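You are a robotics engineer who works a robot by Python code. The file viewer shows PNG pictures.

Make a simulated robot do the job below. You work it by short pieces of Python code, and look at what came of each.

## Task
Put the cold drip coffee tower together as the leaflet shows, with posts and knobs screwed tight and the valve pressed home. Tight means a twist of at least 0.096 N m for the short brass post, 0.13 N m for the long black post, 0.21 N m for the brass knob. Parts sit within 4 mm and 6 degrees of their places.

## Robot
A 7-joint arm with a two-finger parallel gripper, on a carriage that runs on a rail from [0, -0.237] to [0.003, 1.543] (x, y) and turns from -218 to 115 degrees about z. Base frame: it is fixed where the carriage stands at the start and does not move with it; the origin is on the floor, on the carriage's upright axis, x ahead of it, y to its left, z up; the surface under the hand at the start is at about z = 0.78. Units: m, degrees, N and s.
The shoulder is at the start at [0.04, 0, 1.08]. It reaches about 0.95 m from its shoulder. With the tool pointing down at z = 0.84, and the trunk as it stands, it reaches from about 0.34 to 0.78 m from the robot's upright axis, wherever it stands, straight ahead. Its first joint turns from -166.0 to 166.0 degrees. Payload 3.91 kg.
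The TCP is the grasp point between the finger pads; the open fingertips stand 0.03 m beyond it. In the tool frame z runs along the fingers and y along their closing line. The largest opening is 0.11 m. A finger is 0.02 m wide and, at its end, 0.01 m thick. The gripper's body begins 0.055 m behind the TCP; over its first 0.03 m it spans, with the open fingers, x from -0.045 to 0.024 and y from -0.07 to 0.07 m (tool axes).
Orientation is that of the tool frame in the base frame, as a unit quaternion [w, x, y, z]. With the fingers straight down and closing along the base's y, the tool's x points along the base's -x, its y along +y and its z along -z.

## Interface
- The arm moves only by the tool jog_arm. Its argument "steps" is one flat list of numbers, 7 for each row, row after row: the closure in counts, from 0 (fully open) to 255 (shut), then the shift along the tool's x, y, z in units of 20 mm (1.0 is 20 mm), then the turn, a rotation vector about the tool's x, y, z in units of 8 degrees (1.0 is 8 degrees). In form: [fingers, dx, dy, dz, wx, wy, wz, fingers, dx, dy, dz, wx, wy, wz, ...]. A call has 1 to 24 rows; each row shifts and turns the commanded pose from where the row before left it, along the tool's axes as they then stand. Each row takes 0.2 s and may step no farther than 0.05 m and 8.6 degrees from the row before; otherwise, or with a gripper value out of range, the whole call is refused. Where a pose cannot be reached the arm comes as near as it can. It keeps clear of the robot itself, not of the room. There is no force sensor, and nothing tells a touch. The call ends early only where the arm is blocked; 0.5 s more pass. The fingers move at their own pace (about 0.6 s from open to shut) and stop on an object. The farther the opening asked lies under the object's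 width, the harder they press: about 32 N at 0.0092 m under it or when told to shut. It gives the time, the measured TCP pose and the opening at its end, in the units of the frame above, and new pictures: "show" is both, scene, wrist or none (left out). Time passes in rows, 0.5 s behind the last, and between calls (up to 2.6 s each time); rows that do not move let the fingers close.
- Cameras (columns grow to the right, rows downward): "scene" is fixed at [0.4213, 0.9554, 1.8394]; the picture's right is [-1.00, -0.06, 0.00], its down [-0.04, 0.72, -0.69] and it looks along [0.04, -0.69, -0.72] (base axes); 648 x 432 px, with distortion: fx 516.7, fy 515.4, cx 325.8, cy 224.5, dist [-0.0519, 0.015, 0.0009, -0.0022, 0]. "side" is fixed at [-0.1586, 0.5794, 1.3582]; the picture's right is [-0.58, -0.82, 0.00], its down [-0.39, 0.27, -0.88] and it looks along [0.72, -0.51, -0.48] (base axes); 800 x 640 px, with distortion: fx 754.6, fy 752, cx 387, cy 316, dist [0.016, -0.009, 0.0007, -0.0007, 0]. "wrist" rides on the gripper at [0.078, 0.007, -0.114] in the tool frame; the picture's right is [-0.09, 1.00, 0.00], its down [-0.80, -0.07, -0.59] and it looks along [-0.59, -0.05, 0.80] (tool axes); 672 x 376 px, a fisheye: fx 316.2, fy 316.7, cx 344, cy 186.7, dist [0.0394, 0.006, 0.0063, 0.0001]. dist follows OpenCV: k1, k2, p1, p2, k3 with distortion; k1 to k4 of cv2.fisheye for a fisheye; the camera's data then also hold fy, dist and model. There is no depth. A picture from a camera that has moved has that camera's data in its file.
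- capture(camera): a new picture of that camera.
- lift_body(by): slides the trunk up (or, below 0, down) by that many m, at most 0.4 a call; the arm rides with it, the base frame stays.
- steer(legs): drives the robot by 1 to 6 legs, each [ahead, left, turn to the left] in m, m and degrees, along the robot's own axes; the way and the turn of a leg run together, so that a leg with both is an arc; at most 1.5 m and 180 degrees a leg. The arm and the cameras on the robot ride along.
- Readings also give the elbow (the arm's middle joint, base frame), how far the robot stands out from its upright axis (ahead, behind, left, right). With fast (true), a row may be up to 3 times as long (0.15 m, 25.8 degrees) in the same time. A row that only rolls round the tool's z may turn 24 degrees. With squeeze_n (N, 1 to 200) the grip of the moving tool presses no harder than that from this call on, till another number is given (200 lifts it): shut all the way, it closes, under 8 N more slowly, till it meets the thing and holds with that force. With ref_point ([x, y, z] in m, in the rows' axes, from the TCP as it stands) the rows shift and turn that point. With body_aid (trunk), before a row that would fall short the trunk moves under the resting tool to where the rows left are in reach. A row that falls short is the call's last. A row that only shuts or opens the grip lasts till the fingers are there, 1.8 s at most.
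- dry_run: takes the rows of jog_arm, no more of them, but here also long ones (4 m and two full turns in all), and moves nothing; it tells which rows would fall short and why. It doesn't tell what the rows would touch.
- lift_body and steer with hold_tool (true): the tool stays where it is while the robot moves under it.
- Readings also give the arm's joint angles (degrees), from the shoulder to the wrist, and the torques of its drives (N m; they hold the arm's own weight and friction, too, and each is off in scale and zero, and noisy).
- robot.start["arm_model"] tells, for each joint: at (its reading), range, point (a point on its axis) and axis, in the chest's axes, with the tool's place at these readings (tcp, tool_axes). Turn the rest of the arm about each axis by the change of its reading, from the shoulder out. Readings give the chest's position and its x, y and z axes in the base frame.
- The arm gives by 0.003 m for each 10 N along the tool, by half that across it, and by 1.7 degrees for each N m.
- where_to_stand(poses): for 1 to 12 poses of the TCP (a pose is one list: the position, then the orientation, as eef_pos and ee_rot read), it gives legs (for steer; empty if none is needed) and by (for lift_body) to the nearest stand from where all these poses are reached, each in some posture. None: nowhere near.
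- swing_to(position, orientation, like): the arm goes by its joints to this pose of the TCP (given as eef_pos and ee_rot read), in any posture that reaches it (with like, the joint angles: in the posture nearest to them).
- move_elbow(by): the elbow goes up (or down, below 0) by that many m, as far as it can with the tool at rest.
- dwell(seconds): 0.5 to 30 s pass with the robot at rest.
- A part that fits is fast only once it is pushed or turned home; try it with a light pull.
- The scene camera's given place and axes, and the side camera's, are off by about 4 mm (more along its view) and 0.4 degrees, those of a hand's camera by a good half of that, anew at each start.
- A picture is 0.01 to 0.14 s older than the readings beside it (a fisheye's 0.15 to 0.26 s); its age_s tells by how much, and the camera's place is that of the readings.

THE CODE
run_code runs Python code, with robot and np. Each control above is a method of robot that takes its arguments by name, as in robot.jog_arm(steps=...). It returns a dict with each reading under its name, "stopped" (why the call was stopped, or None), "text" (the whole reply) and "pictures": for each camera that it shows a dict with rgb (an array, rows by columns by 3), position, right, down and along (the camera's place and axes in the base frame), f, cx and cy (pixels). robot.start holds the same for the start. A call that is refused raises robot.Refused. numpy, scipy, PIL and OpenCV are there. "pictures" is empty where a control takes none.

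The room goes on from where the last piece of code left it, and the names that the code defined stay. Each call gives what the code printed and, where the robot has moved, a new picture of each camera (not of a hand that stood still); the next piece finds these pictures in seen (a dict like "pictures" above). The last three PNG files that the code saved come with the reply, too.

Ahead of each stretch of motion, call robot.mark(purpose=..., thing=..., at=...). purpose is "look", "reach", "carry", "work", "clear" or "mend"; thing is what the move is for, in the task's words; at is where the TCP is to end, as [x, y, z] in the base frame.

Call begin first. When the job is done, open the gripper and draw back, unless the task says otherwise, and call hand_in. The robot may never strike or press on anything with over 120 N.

Request:
begin()

```text
The code runs in /workdir/runs/start0.
t: 0.0
eef_pos: [0.3916, -0.0714, 1.0674]
ee_rot: [-0.001, 0.0, 1.0, 0.0]
width: 0.11
joint angles: [23.5, 1.6, 12.1, 125.6, -0.4, 52.9, -11.1]
joint torques: [0.54, -10.44, 0.94, -10.33, 0.19, 0.13, -0.01]
elbow: [0.0861, -0.0147, 1.4603]
trunk travel left (down, up): [-0.525, 0.065]
robot x, y, heading: [0.0007, -0.0003, 0.1]
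stands out: [0.442, 0.209, 1.753, 0.447]
chest position: [0.0003, 0.0009, 1.0795]
chest axes: [[1.0, 0.0, 0.0], [0.0, 1.0, 0.0], [0.0, 0.0, 1.0]]
at 0 s; pictures: scene, wrist, side
```

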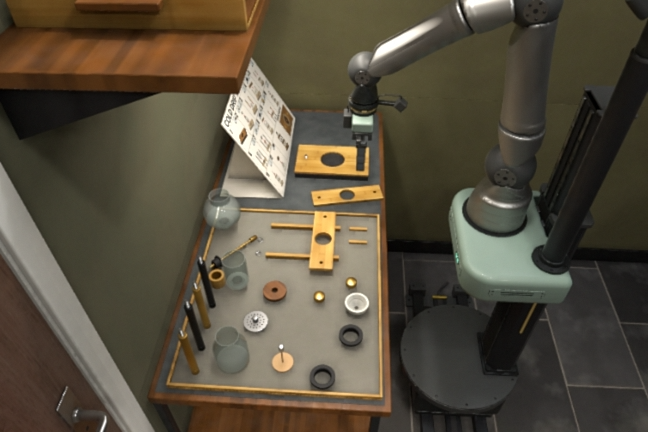

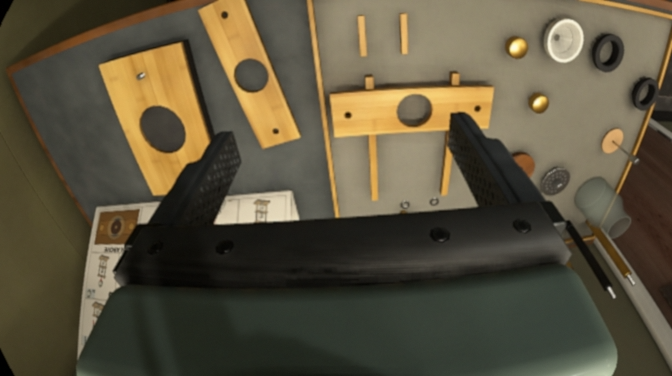

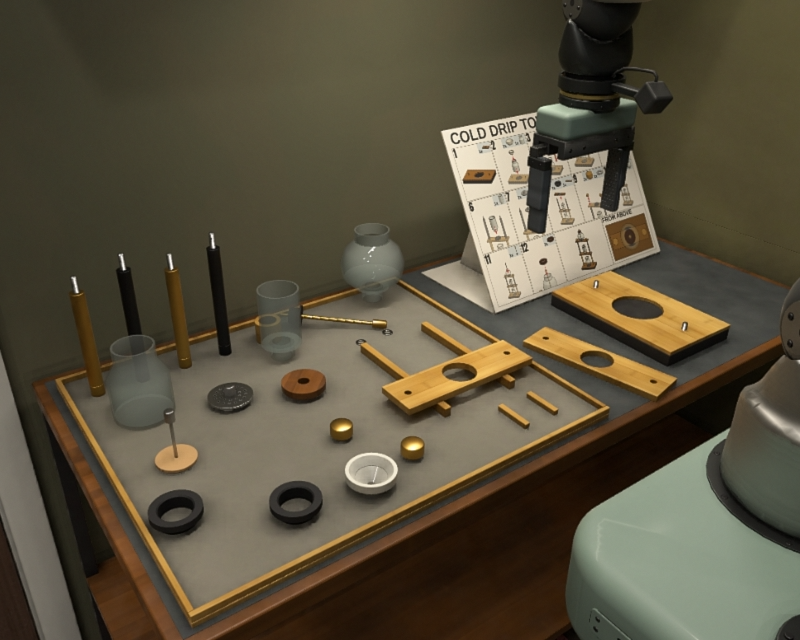

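```python
import numpy as np, cv2, os
from PIL import Image
print(robot.start.keys())
for k,v in robot.start.items():
    if k not in('pictures',): print(k, v)
P=robot.start['pictures']
for c in P:
    print(c,{k:(v if k!='rgb' else v.shape) for k,v in P[c].items()})
def crop(img,x0,y0,x1,y1,s,name):
    im=Image.fromarray(img[y0:y1,x0:x1]).resize((int((x1-x0)*s),int((y1-y0)*s)),Image.LANCZOS); im.save(name)
crop(P['side']['rgb'],420,100,680,320,5,'a.png')
crop(P['scene']['rgb'],200,40,320,210,7,'b.png')
crop(P['wrist']['rgb'],60,180,320,376,4,'c.png')
```

```text
dict_keys(['stopped', 'text', 't', 'eef_pos', 'ee_rot', 'width', 'joint angles', 'joint torques', 'elbow', 'trunk travel left (down, up)', 'robot x, y, heading', 'stands out', 'chest position', 'chest axes', 'pictures', 'arm_model'])
stopped None
text t: 0.0
eef_pos: [0.3916, -0.0714, 1.0674]
ee_rot: [-0.001, 0.0, 1.0, 0.0]
width: 0.11
joint angles: [23.5, 1.6, 12.1, 125.6, -0.4, 52.9, -11.1]
joint torques: [0.54, -10.44, 0.94, -10.33, 0.19, 0.13, -0.01]
elbow: [0.0861, -0.0147, 1.4603]
trunk travel left (down, up): [-0.525, 0.065]
robot x, y, heading: [0.0007, -0.0003, 0.1]
stands out: [0.442, 0.209, 1.753, 0.447]
chest position: [0.0003, 0.0009, 1.0795]
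chest axes: [[1.0, 0.0, 0.0], [0.0, 1.0, 0.0], [0.0, 0.0, 1.0]]
t 0.0
eef_pos [0.3916, -0.0714, 1.0674]
ee_rot [-0.001, 0.0, 1.0, 0.0]
width 0.11
joint angles [23.5, 1.6, 12.1, 125.6, -0.4, 52.9, -11.1]
joint torques [0.54, -10.44, 0.94, -10.33, 0.19, 0.13, -0.01]
elbow [0.0861, -0.0147, 1.4603]
trunk travel left (down, up) [-0.525, 0.065]
robot x, y, heading [0.0007, -0.0003, 0.1]
stands out [0.442, 0.209, 1.753, 0.447]
chest position [0.0003, 0.0009, 1.0795]
chest axes [[1.0, 0.0, 0.0], [0.0, 1.0, 0.0], [0.0, 0.0, 1.0]]
arm_model {'at': [23.47, 1.56, 12.14, 125.57, -0.43, 52.93, -11.08], 'range': [[-164.0, 164.0], [-84.0, 118.0], [-147.0, 147.0], [2.0, 147.0], [-164.0, 164.0], [-115.0, 115.0], [-172.0, 172.0]], 'point': [[0.04, 0.0, -0.16], [0.04, 0.0, 0.0], [0.0428, -0.0012, 0.114], [0.0865, -0.0115, 0.3789], [0.199, -0.0338, 0.3395], [0.3907, -0.0714, 0.1919], [0.3906, -0.0714, 0.1219]], 'axis': [[0.0, 0.0, -1.0], [0.3982, 0.9173, 0.0], [0.0249, -0.0108, 0.9996], [0.1964, 0.9805, 0.0057], [0.7828, -0.1533, -0.6031], [0.192, 0.9814, -0.0003], [-0.0003, -0.0002, -1.0]], 'slides': [False, False, False, False, False, False, False], 'tcp': [0.3906, -0.0714, -0.0131], 'tool_axes': [[-1.0, -0.0001, 0.0003], [-0.0001, 1.0, -0.0002], [-0.0003, -0.0002, -1.0]]}
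scene {'position': array([0.4213, 0.9554, 1.8394]), 'right': array([-0.9981, -0.0618,  0.    ]), 'down': array([-0.0446,  0.7197, -0.6929]), 'along': array([ 0.0429, -0.6915, -0.7211]), 'f': 516.7, 'cx': 325.8, 'cy': 224.5, 'fy': 515.4, 'dist': array([-0.0519,  0.015 ,  0.0009, -0.0022,  0.    ]), 'model': 'radial', 'age_s': 0.122, 'rgb': (432, 648, 3)}
wrist {'position': array([ 0.3147, -0.0647,  1.1811]), 'right': array([ 8.84e-02,  9.96e-01, -1.00e-04]), 'down': array([ 0.8009, -0.071 ,  0.5945]), 'along': array([ 0.5922, -0.0527, -0.8041]), 'f': 316.2, 'cx': 344.0, 'cy': 186.7, 'fy': 316.7, 'dist': array([0.0394, 0.006 , 0.0063, 0.0001]), 'model': 'fisheye', 'age_s': 0.217, 'rgb': (376, 672, 3)}
side {'position': array([-0.1586,  0.5794,  1.3582]), 'right': array([-0.5753, -0.818 ,  0.    ]), 'down': array([-0.3907,  0.2748, -0.8785]), 'along': array([ 0.7186, -0.5054, -0.4777]), 'f': 754.6, 'cx': 387.0, 'cy': 316.0, 'fy': 752.0, 'dist': array([ 0.016 , -0.009 ,  0.0007, -0.0007,  0.    ]), 'model': 'radial', 'age_s': 0.096, 'rgb': (640, 800, 3)}
at 0 s; pictures: a.png, b.png, c.png
```

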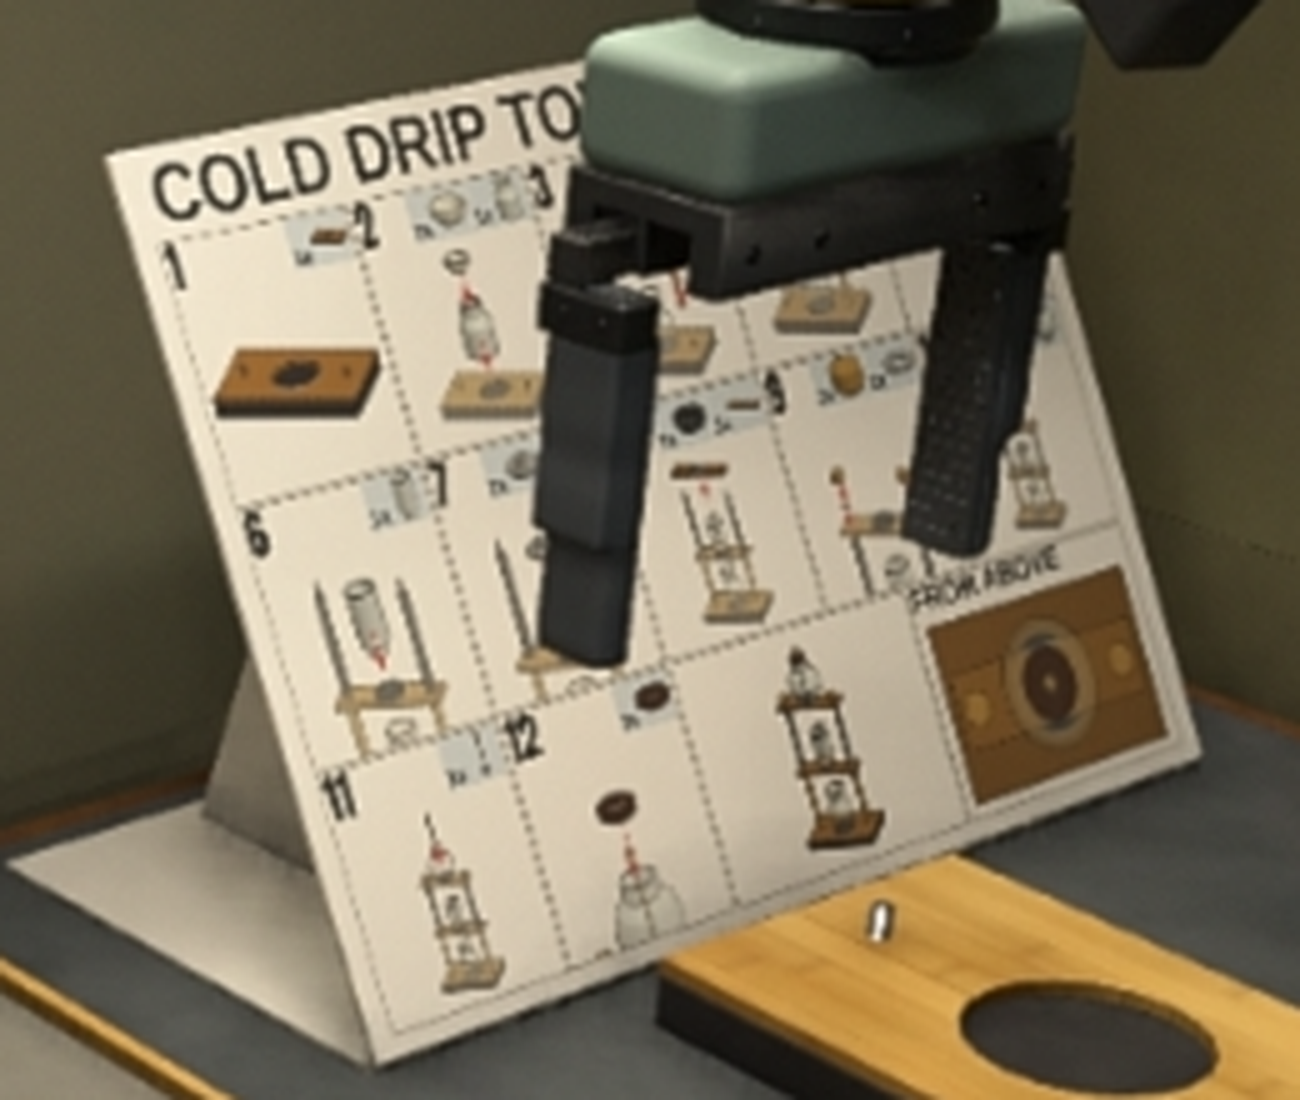

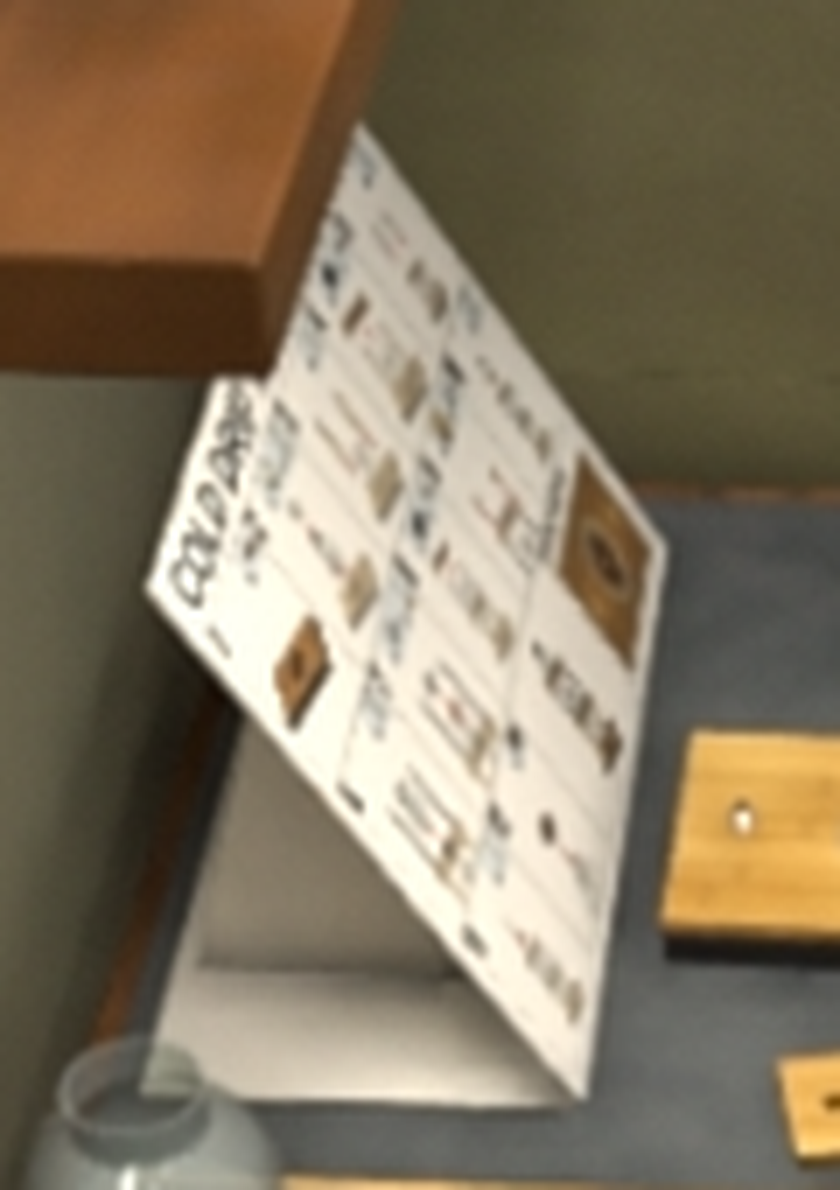

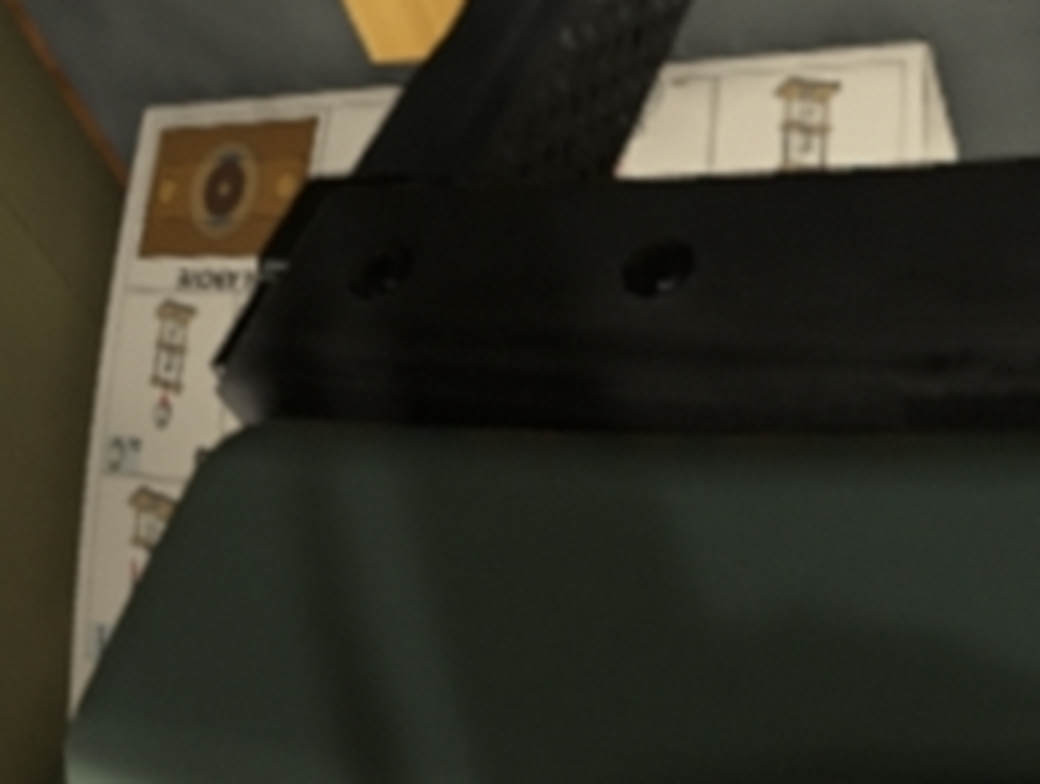

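```python
from scipy.spatial.transform import Rotation as Rot
def cap(cam,n=1):
    acc=None
    for i in range(n):
        r=robot.capture(camera=cam)
        p=r['pictures'][cam]
        acc=p['rgb'].astype(float) if acc is None else acc+p['rgb']
    p=dict(p); p['rgb']=np.clip(acc/n+.5,0,255).astype(np.uint8)
    return p
def crop(img,x0,y0,x1,y1,s,name,grid=None,gamma=1):
    if isinstance(img,dict): img=img['rgb']
    a=img[y0:y1,x0:x1]
    if gamma!=1: a=(255*(a/255.)**gamma).astype(np.uint8)
    im=np.array(Image.fromarray(a).resize((int((x1-x0)*s),int((y1-y0)*s)),Image.BICUBIC))
    if grid:
        for x in range((x0//grid+1)*grid,x1,grid):
            X=int((x-x0+.5)*s); cv2.line(im,(X,0),(X,8),(255,255,0),1); cv2.putText(im,str(x),(X-12,20),cv2.FONT_HERSHEY_SIMPLEX,.4,(255,255,0),1)
        for y in range((y0//grid+1)*grid,y1,grid):
            Y=int((y-y0+.5)*s); cv2.line(im,(0,Y),(8,Y),(255,255,0),1); cv2.putText(im,str(y),(10,Y+4),cv2.FONT_HERSHEY_SIMPLEX,.4,(255,255,0),1)
    Image.fromarray(im).save(name); return im
S0=cap('side',8); C0=cap('scene',8); W0=cap('wrist',8)
r=robot.capture(camera='side'); print(r['text'])
crop(S0,40,210,330,450,4.5,'a.png',20)
crop(S0,240,200,530,440,4.5,'b.png',20)
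crop(S0,130,390,450,550,4,'c.png',20)
```

```text
taken
at 0 s; pictures: a.png, b.png, c.png
```

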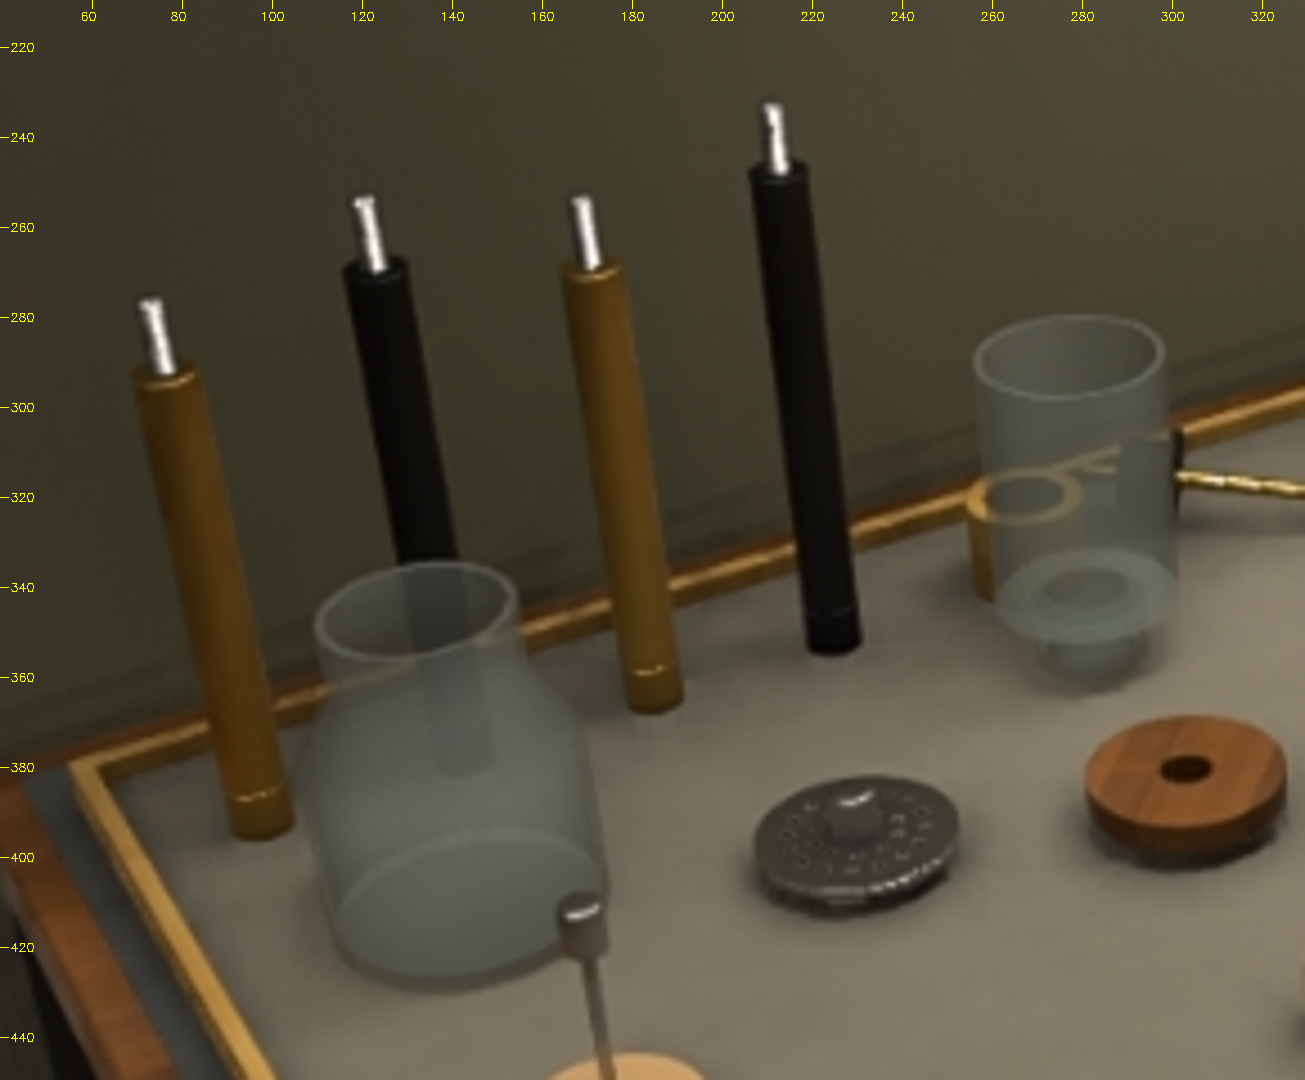

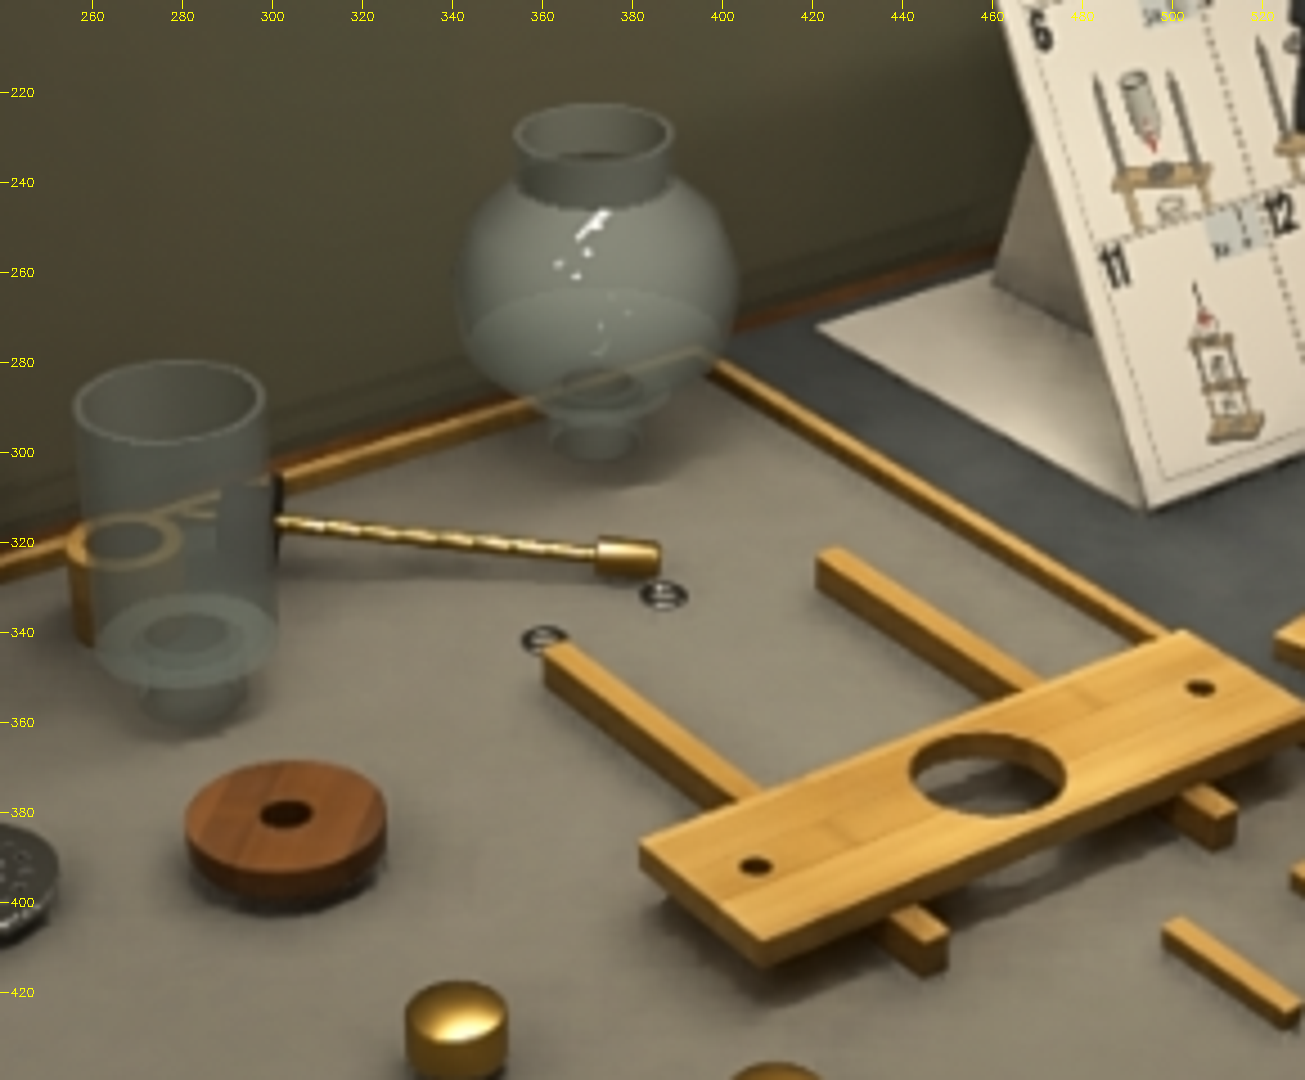

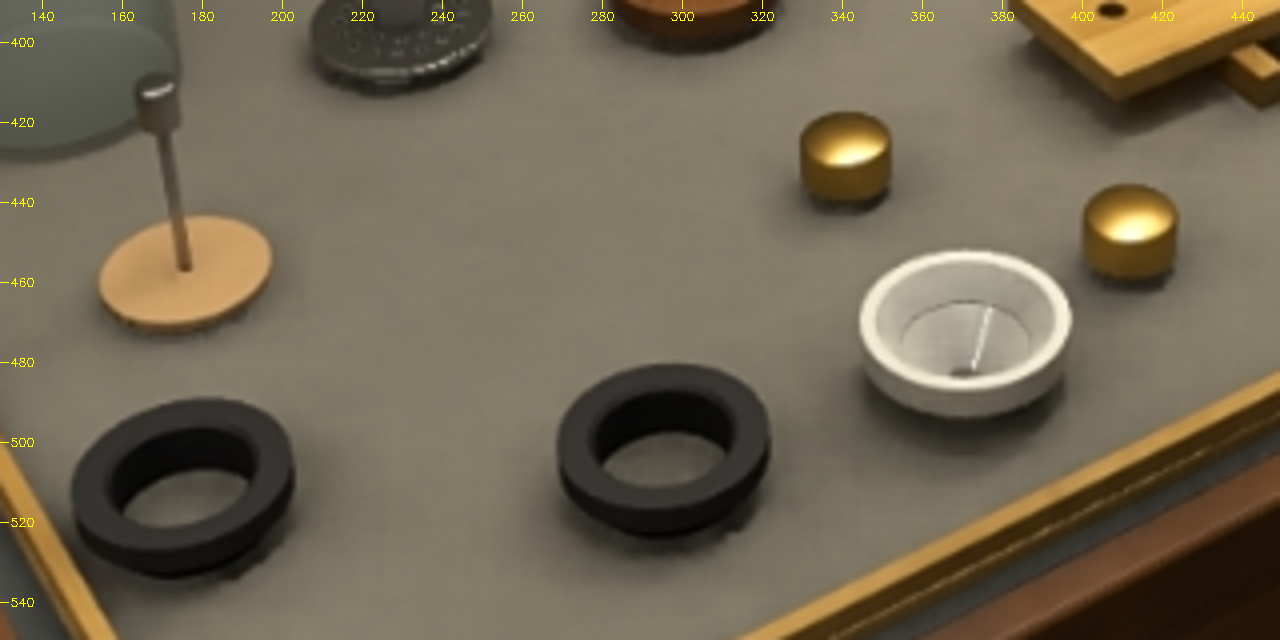

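```python
crop(C0,150,180,400,410,5.2,'a.png',20)
crop(W0,330,0,672,310,4,'b.png',20)
crop(S0,500,250,750,440,5,'c.png',20)
```

```text
at 0 s; pictures: a.png, b.png, c.png
```

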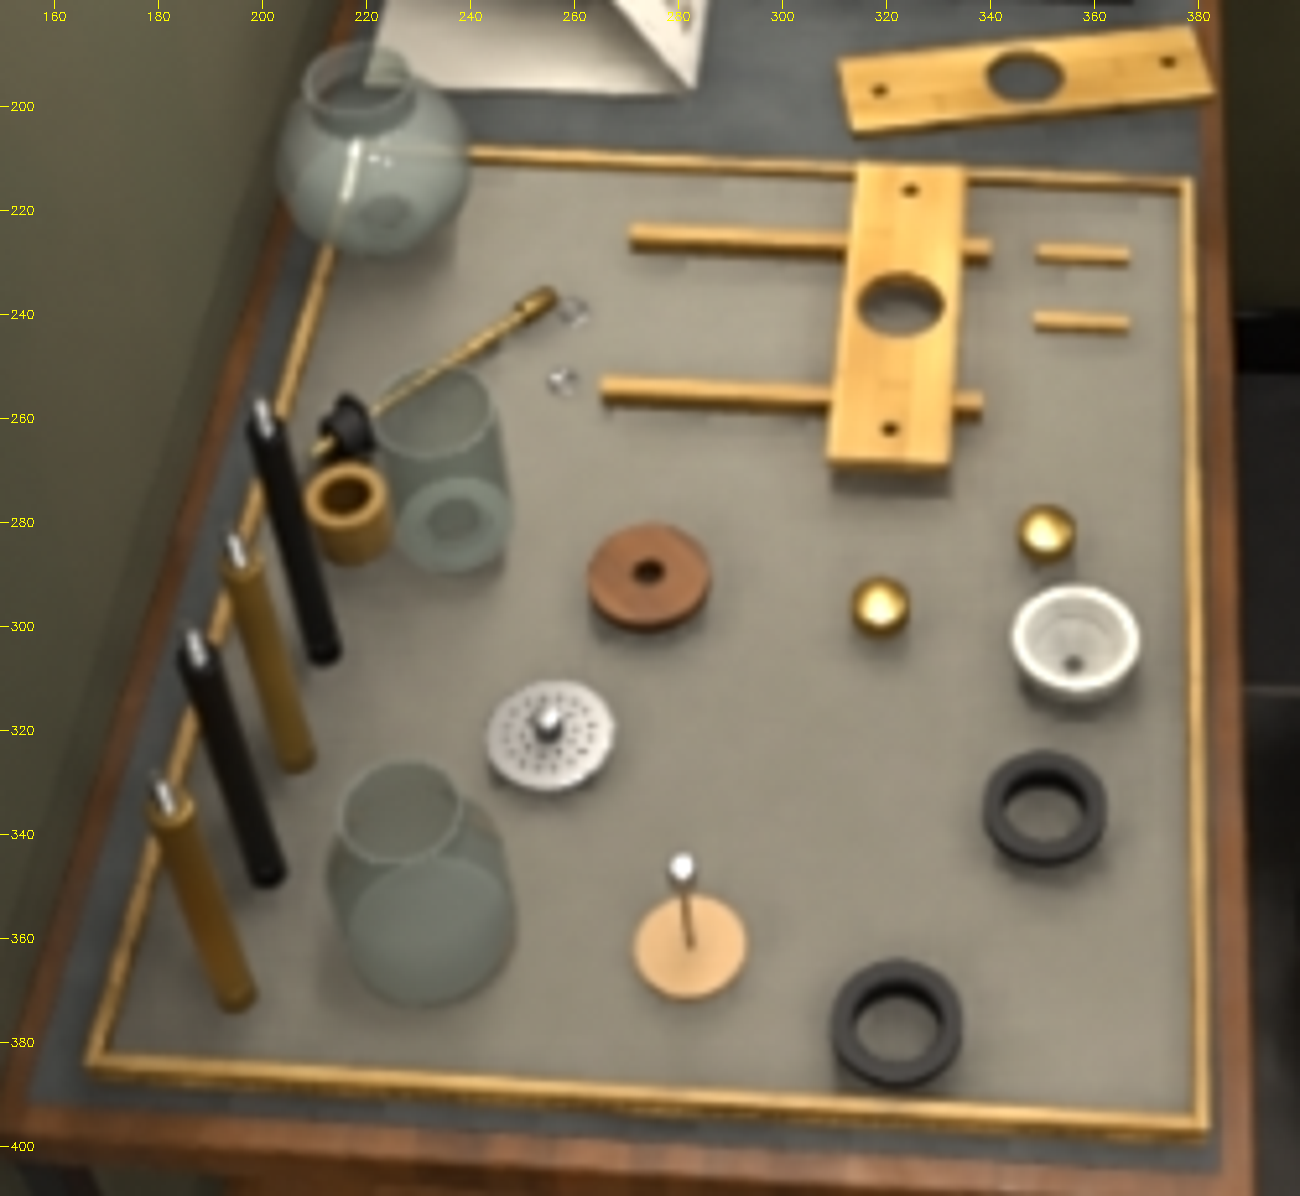

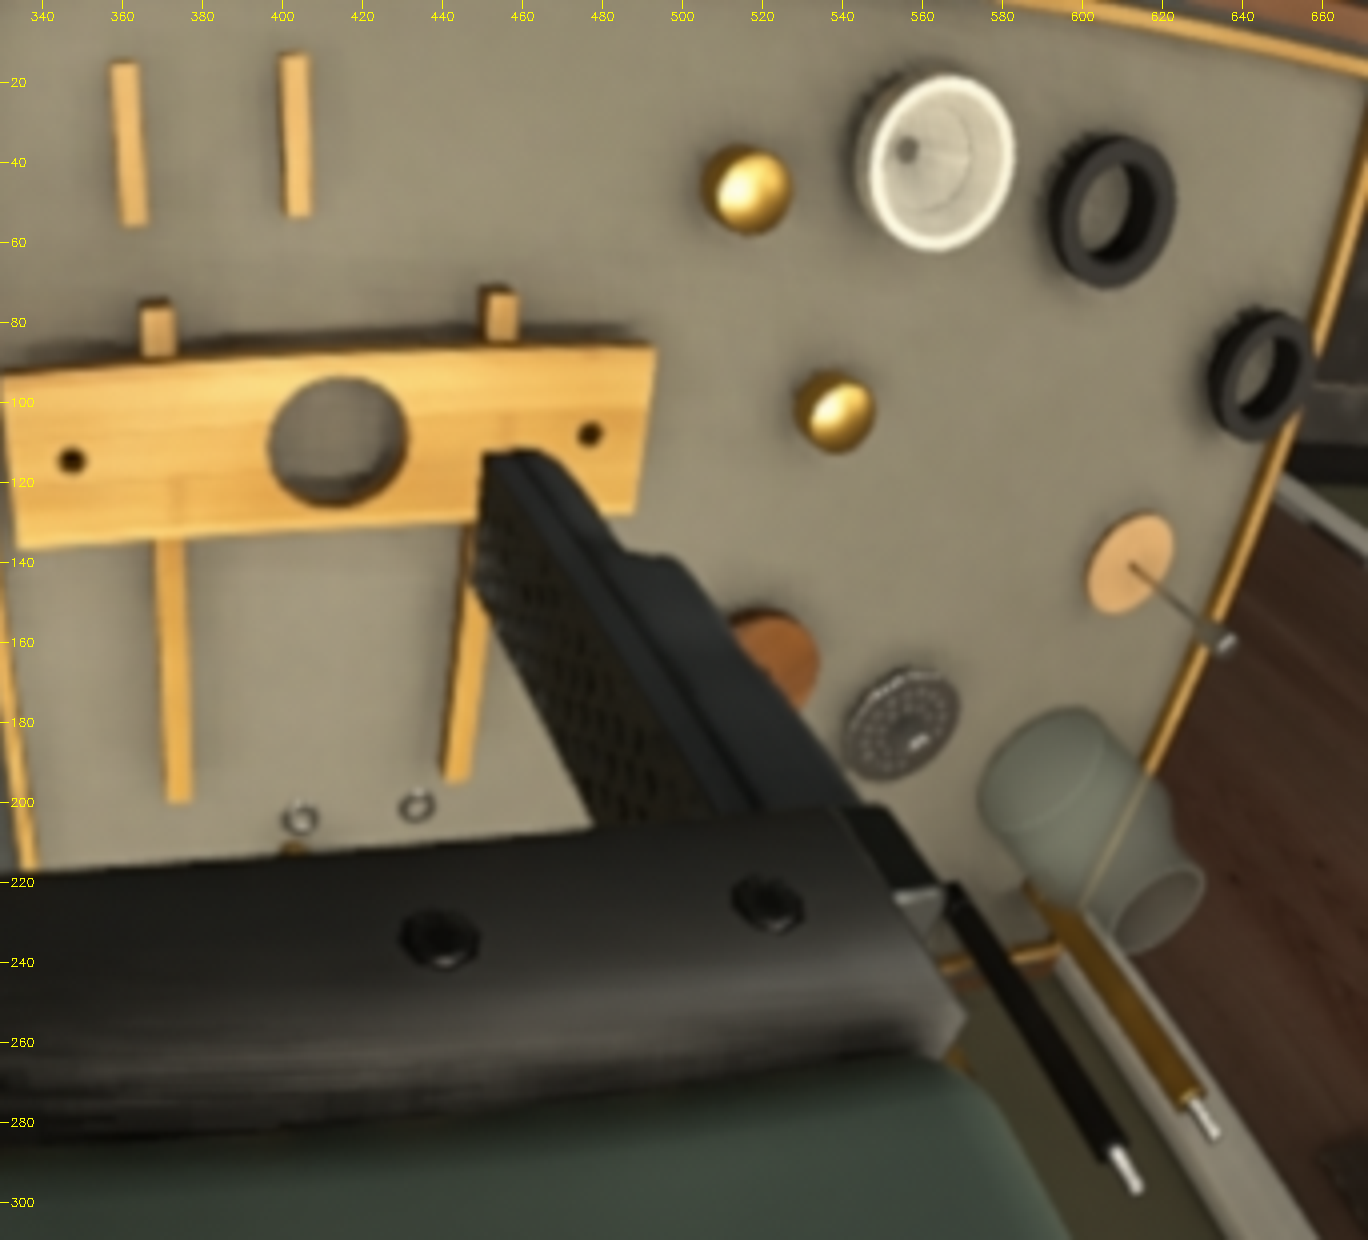

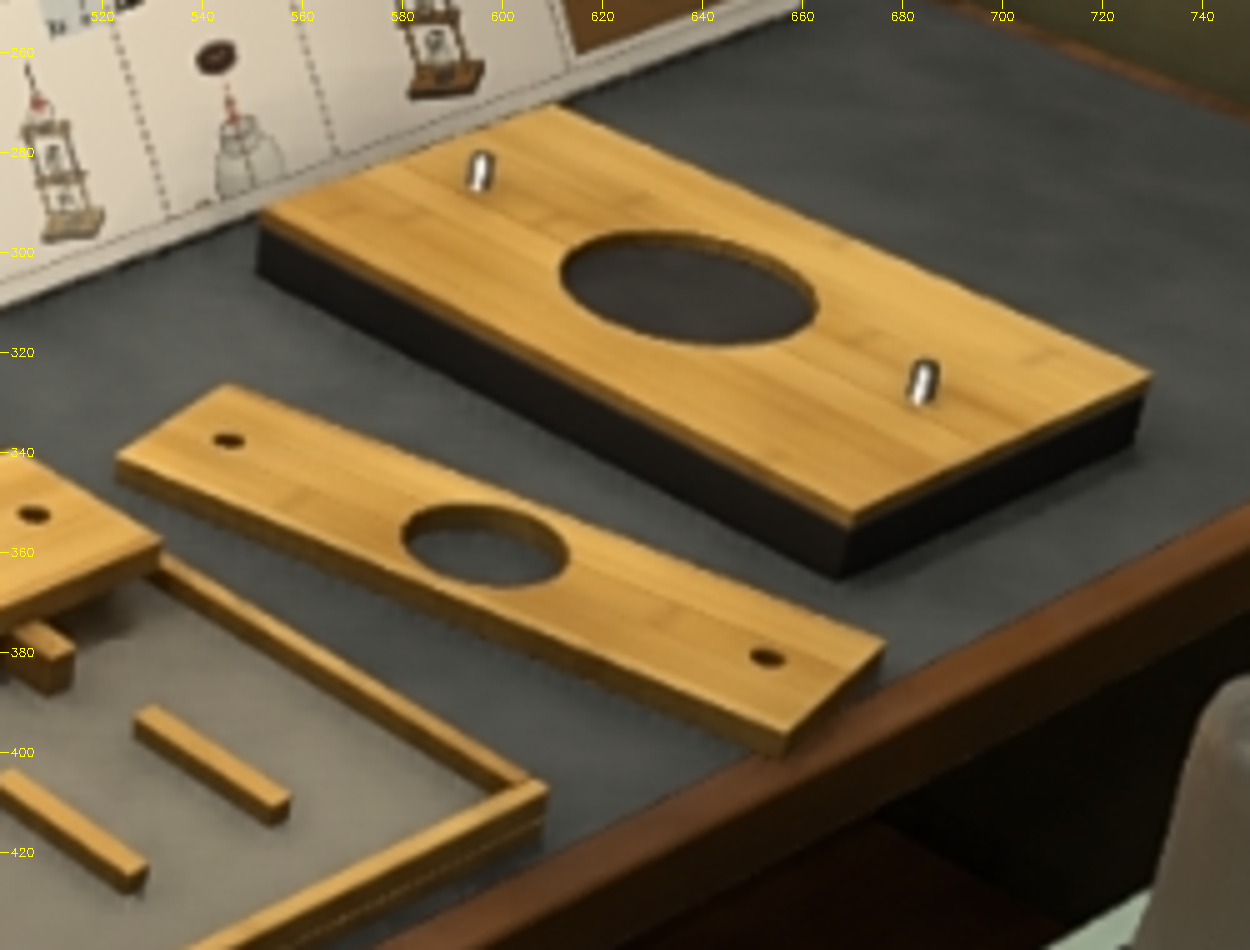

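```python
from scipy.optimize import least_squares
np.set_printoptions(precision=4,suppress=True,linewidth=160)
def camR(p): 
    R=np.array([p['right'],p['down'],p['along']],float)
    U,_,Vt=np.linalg.svd(R); return U@Vt
def proj(p,X):
    X=np.atleast_2d(np.array(X,float))
    c=(X-p['position'])@camR(p).T
    d=p['dist']
    if p['model']=='fisheye':
        r=np.hypot(c[:,0],c[:,1])+1e-12; th=np.arctan2(r,c[:,2])
        td=th*(1+d[0]*th**2+d[1]*th**4+d[2]*th**6+d[3]*th**8)
        x=c[:,0]/r*td; y=c[:,1]/r*td
    else:
        a=c[:,0]/c[:,2]; b=c[:,1]/c[:,2]; r2=a*a+b*b
        k=1+d[0]*r2+d[1]*r2**2+d[4]*r2**3
        x=a*k+2*d[2]*a*b+d[3]*(r2+2*a*a); y=b*k+d[2]*(r2+2*b*b)+2*d[3]*a*b
    return np.stack([p['f']*x+p['cx'],p['fy']*y+p['cy']],1)
def ray(p,uv):
    uv=np.atleast_2d(np.array(uv,float)); d=p['dist']
    x=(uv[:,0]-p['cx'])/p['f']; y=(uv[:,1]-p['cy'])/p['fy']
    if p['model']=='fisheye':
        td=np.hypot(x,y)+1e-12; th=td.copy()
        for i in range(20): th=td/(1+d[0]*th**2+d[1]*th**4+d[2]*th**6+d[3]*th**8)
        c=np.stack([np.sin(th)*x/td,np.sin(th)*y/td,np.cos(th)],1)
    else:
        a=x.copy(); b=y.copy()
        for i in range(20):
            r2=a*a+b*b; k=1+d[0]*r2+d[1]*r2**2+d[4]*r2**3
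            a=(x-2*d[2]*a*b-d[3]*(r2+2*a*a))/k; b=(y-d[2]*(r2+2*b*b)-2*d[3]*a*b)/k
        c=np.stack([a,b,np.ones_like(a)],1); c/=np.linalg.norm(c,axis=1)[:,None]
    return c@camR(p)
def onz(p,uv,z):
    d=ray(p,uv); t=(z-p['position'][2])/d[:,2]; return np.squeeze(p['position']+d*t[:,None])
def tri(*obs):
    A=np.zeros((3,3)); b=np.zeros(3)
    for p,uv in obs:
        d=ray(p,uv)[0]; M=np.eye(3)-np.outer(d,d); A+=M; b+=M@p['position']
    X=np.linalg.solve(A,b)
    return X,[np.round(proj(p,X)[0]-uv,1) for p,uv in obs]
crop(C0,285,135,395,215,10,'a.png',10)
crop(W0,90,0,340,200,5,'b.png',20)
print(tri((S0,(407.3,391.7)),(C0,(320.7,261.8)),(W0,(476.6,107.6))))
print(tri((S0,(506,352.3)),(C0,(324.5,216)),(W0,(347.3,114.4))))
print('stud post1',tri((S0,(72.5,276.5)),(C0,(180,330))))
print('stud post4',tri((S0,(210.7,233)),(C0,(199.3,257))))
print('lid',tri((S0,(302.7,380)),(C0,(274,289.3))))
```

```text
(array([0.4833, 0.0973, 0.8065]), [array([-0.8,  3.1]), array([ 1.7, -0.7]), array([-0.2,  4.5])])
(array([ 0.4845, -0.0752,  0.8037]), [array([-0.9,  3.5]), array([ 1.6, -1. ]), array([0.2, 4.6])])
stud post1 (array([0.745 , 0.4152, 0.958 ]), [array([-1.6,  1.6]), array([ 0. , -1.4])])
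stud post4 (array([0.7452, 0.2346, 0.9717]), [array([-1.9,  2.2]), array([ 0.2, -1.7])])
lid (array([0.5984, 0.1867, 0.7989]), [array([-1.2,  1.4]), array([ 0., -1.])])
at 0 s; pictures: a.png, b.png
```

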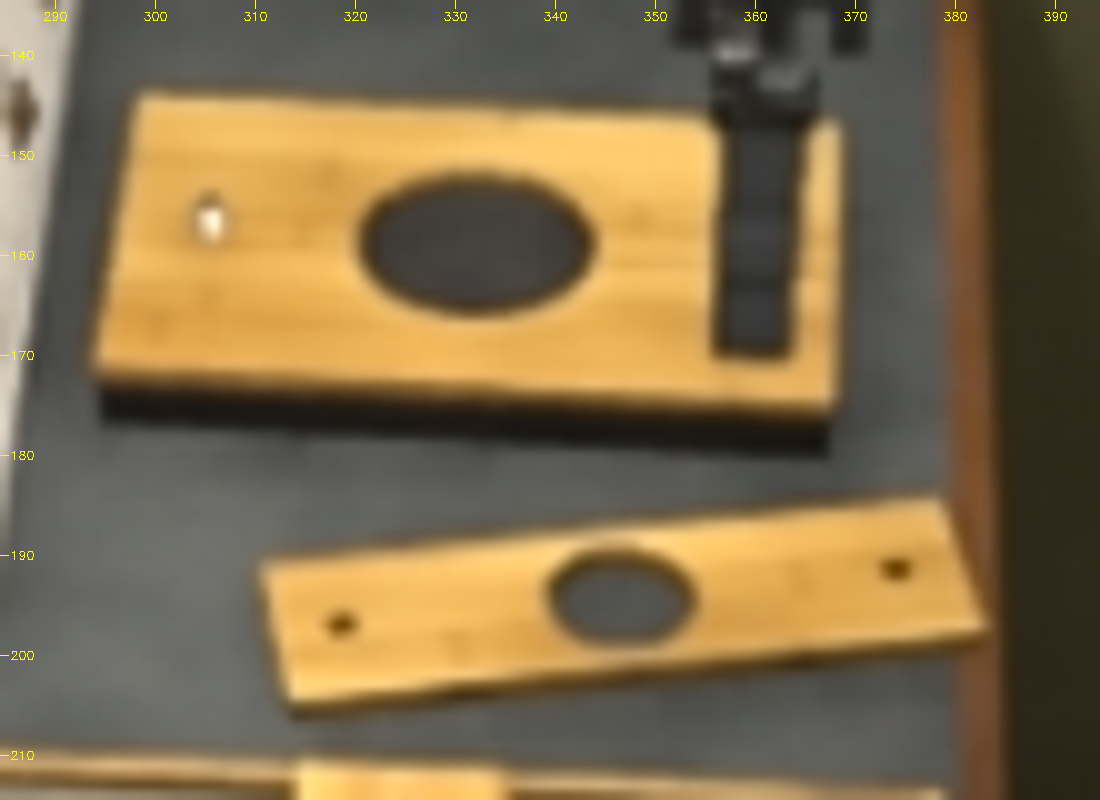

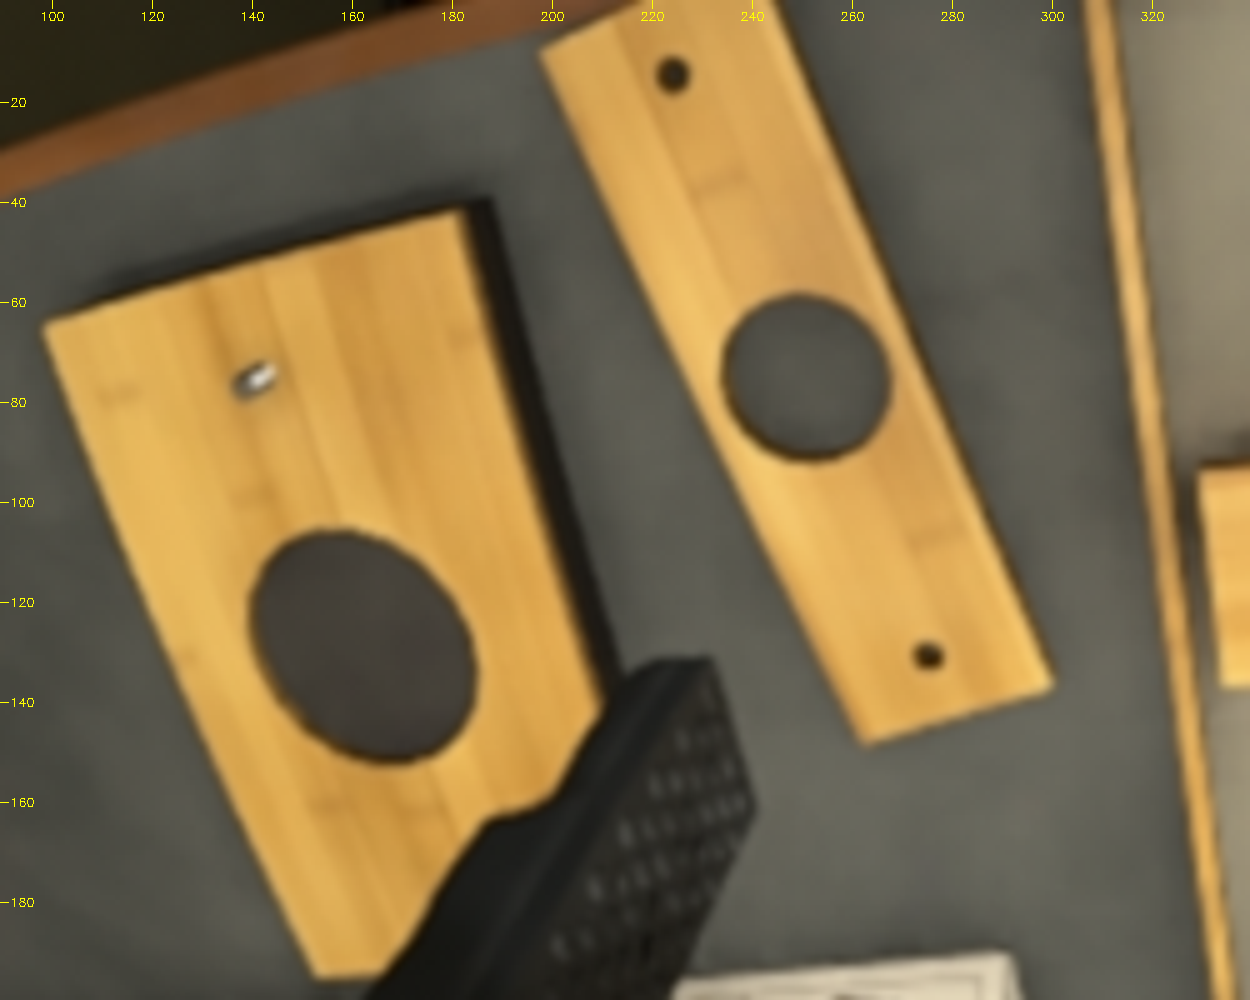

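```python
def q2R(q): return Rot.from_quat([q[1],q[2],q[3],q[0]]).as_matrix()
def R2q(R):
    q=Rot.from_matrix(R).as_quat(); return [float(q[3]),float(q[0]),float(q[1]),float(q[2])]
st=robot.start
p0=np.array(st['eef_pos']); R0=q2R(st['ee_rot'])
print('mount',R0.T@(W0['position']-p0), camR(W0)@R0)
for y in(-.055,.055):
    for x in(.01,-.01):
        print(x,y,proj(W0,p0+R0@np.array([x,y,.03])),proj(S0,p0+R0@np.array([x,y,.03])),proj(C0,p0+R0@np.array([x,y,.03])))
def blob(p,uv,r=5,dark=True,ch=None):
    img=p['rgb'].astype(float); g=img.mean(2) if ch is None else img[...,ch]
    u,v=uv
    for it in range(4):
        x0=int(round(u))-r-1; y0=int(round(v))-r-1
        a=g[y0:y0+2*r+3,x0:x0+2*r+3]; Y,X=np.mgrid[y0:y0+2*r+3,x0:x0+2*r+3]
        d=np.hypot(X-u,Y-v); bg=np.median(a[(d>r-1)&(d<r+1)])
        w=(bg-a) if dark else (a-bg)
        w=np.clip(w-0.25*w[d<r].max(),0,0.4*w[d<r].max())*(d<r)
        u=(w*X).sum()/w.sum(); v=(w*Y).sum()/w.sum()
    return (round(u,2),round(v,2))
for p,uv,r in[(S0,(407.5,391.9),6),(S0,(506.2,352.4),5),(S0,(545.3,337.7),5),(S0,(652.9,380.9),5),(C0,(320.7,262),4),(C0,(324.5,216),4),(C0,(318.7,197),4),(C0,(374.1,191.5),4),(W0,(477,108),6),(W0,(347.5,114.7),6),(W0,(275.1,130.7),6),(W0,(224.1,14.7),6)]:
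    print(uv,blob(p,uv,r))
crop(S0,510,90,690,250,7,'a.png',10,gamma=.6)
crop(C0,335,80,415,180,10,'b.png',10,gamma=.6)
crop(W0,180,100,520,260,4,'c.png',20,gamma=.6)
```

```text
mount [ 0.0771  0.0067 -0.1135] [[-0.0884  0.9961 -0.    ]
 [-0.7997 -0.071  -0.5961]
 [-0.5938 -0.0527  0.8029]]
0.01 -0.055 [[237.7202 133.9741]] [[611.1606 212.8   ]] [[367.2397 138.6827]]
-0.01 -0.055 [[247.0348 165.9071]] [[598.0832 208.0174]] [[359.4578 138.3895]]
0.01 0.055 [[450.6389 116.897 ]] [[545.2221 233.0167]] [[367.0112 165.9952]]
-0.01 0.055 [[447.5155 150.8037]] [[532.4213 227.5837]] [[358.7486 165.6692]]
(407.5, 391.9) (np.float64(407.54), np.float64(392.16))
(506.2, 352.4) (np.float64(506.39), np.float64(352.52))
(545.3, 337.7) (np.float64(545.44), np.float64(337.74))
(652.9, 380.9) (np.float64(652.99), np.float64(381.11))
(320.7, 262) (np.float64(320.77), np.float64(262.06))
(324.5, 216) (np.float64(324.67), np.float64(216.21))
(318.7, 197) (np.float64(318.71), np.float64(196.96))
(374.1, 191.5) (np.float64(374.12), np.float64(191.46))
(477, 108) (np.float64(477.05), np.float64(108.11))
(347.5, 114.7) (np.float64(347.54), np.float64(114.76))
(275.1, 130.7) (np.float64(275.23), np.float64(130.9))
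(224.1, 14.7) (np.float64(224.1), np.float64(14.61))
at 0 s; pictures: a.png, b.png, c.png
```

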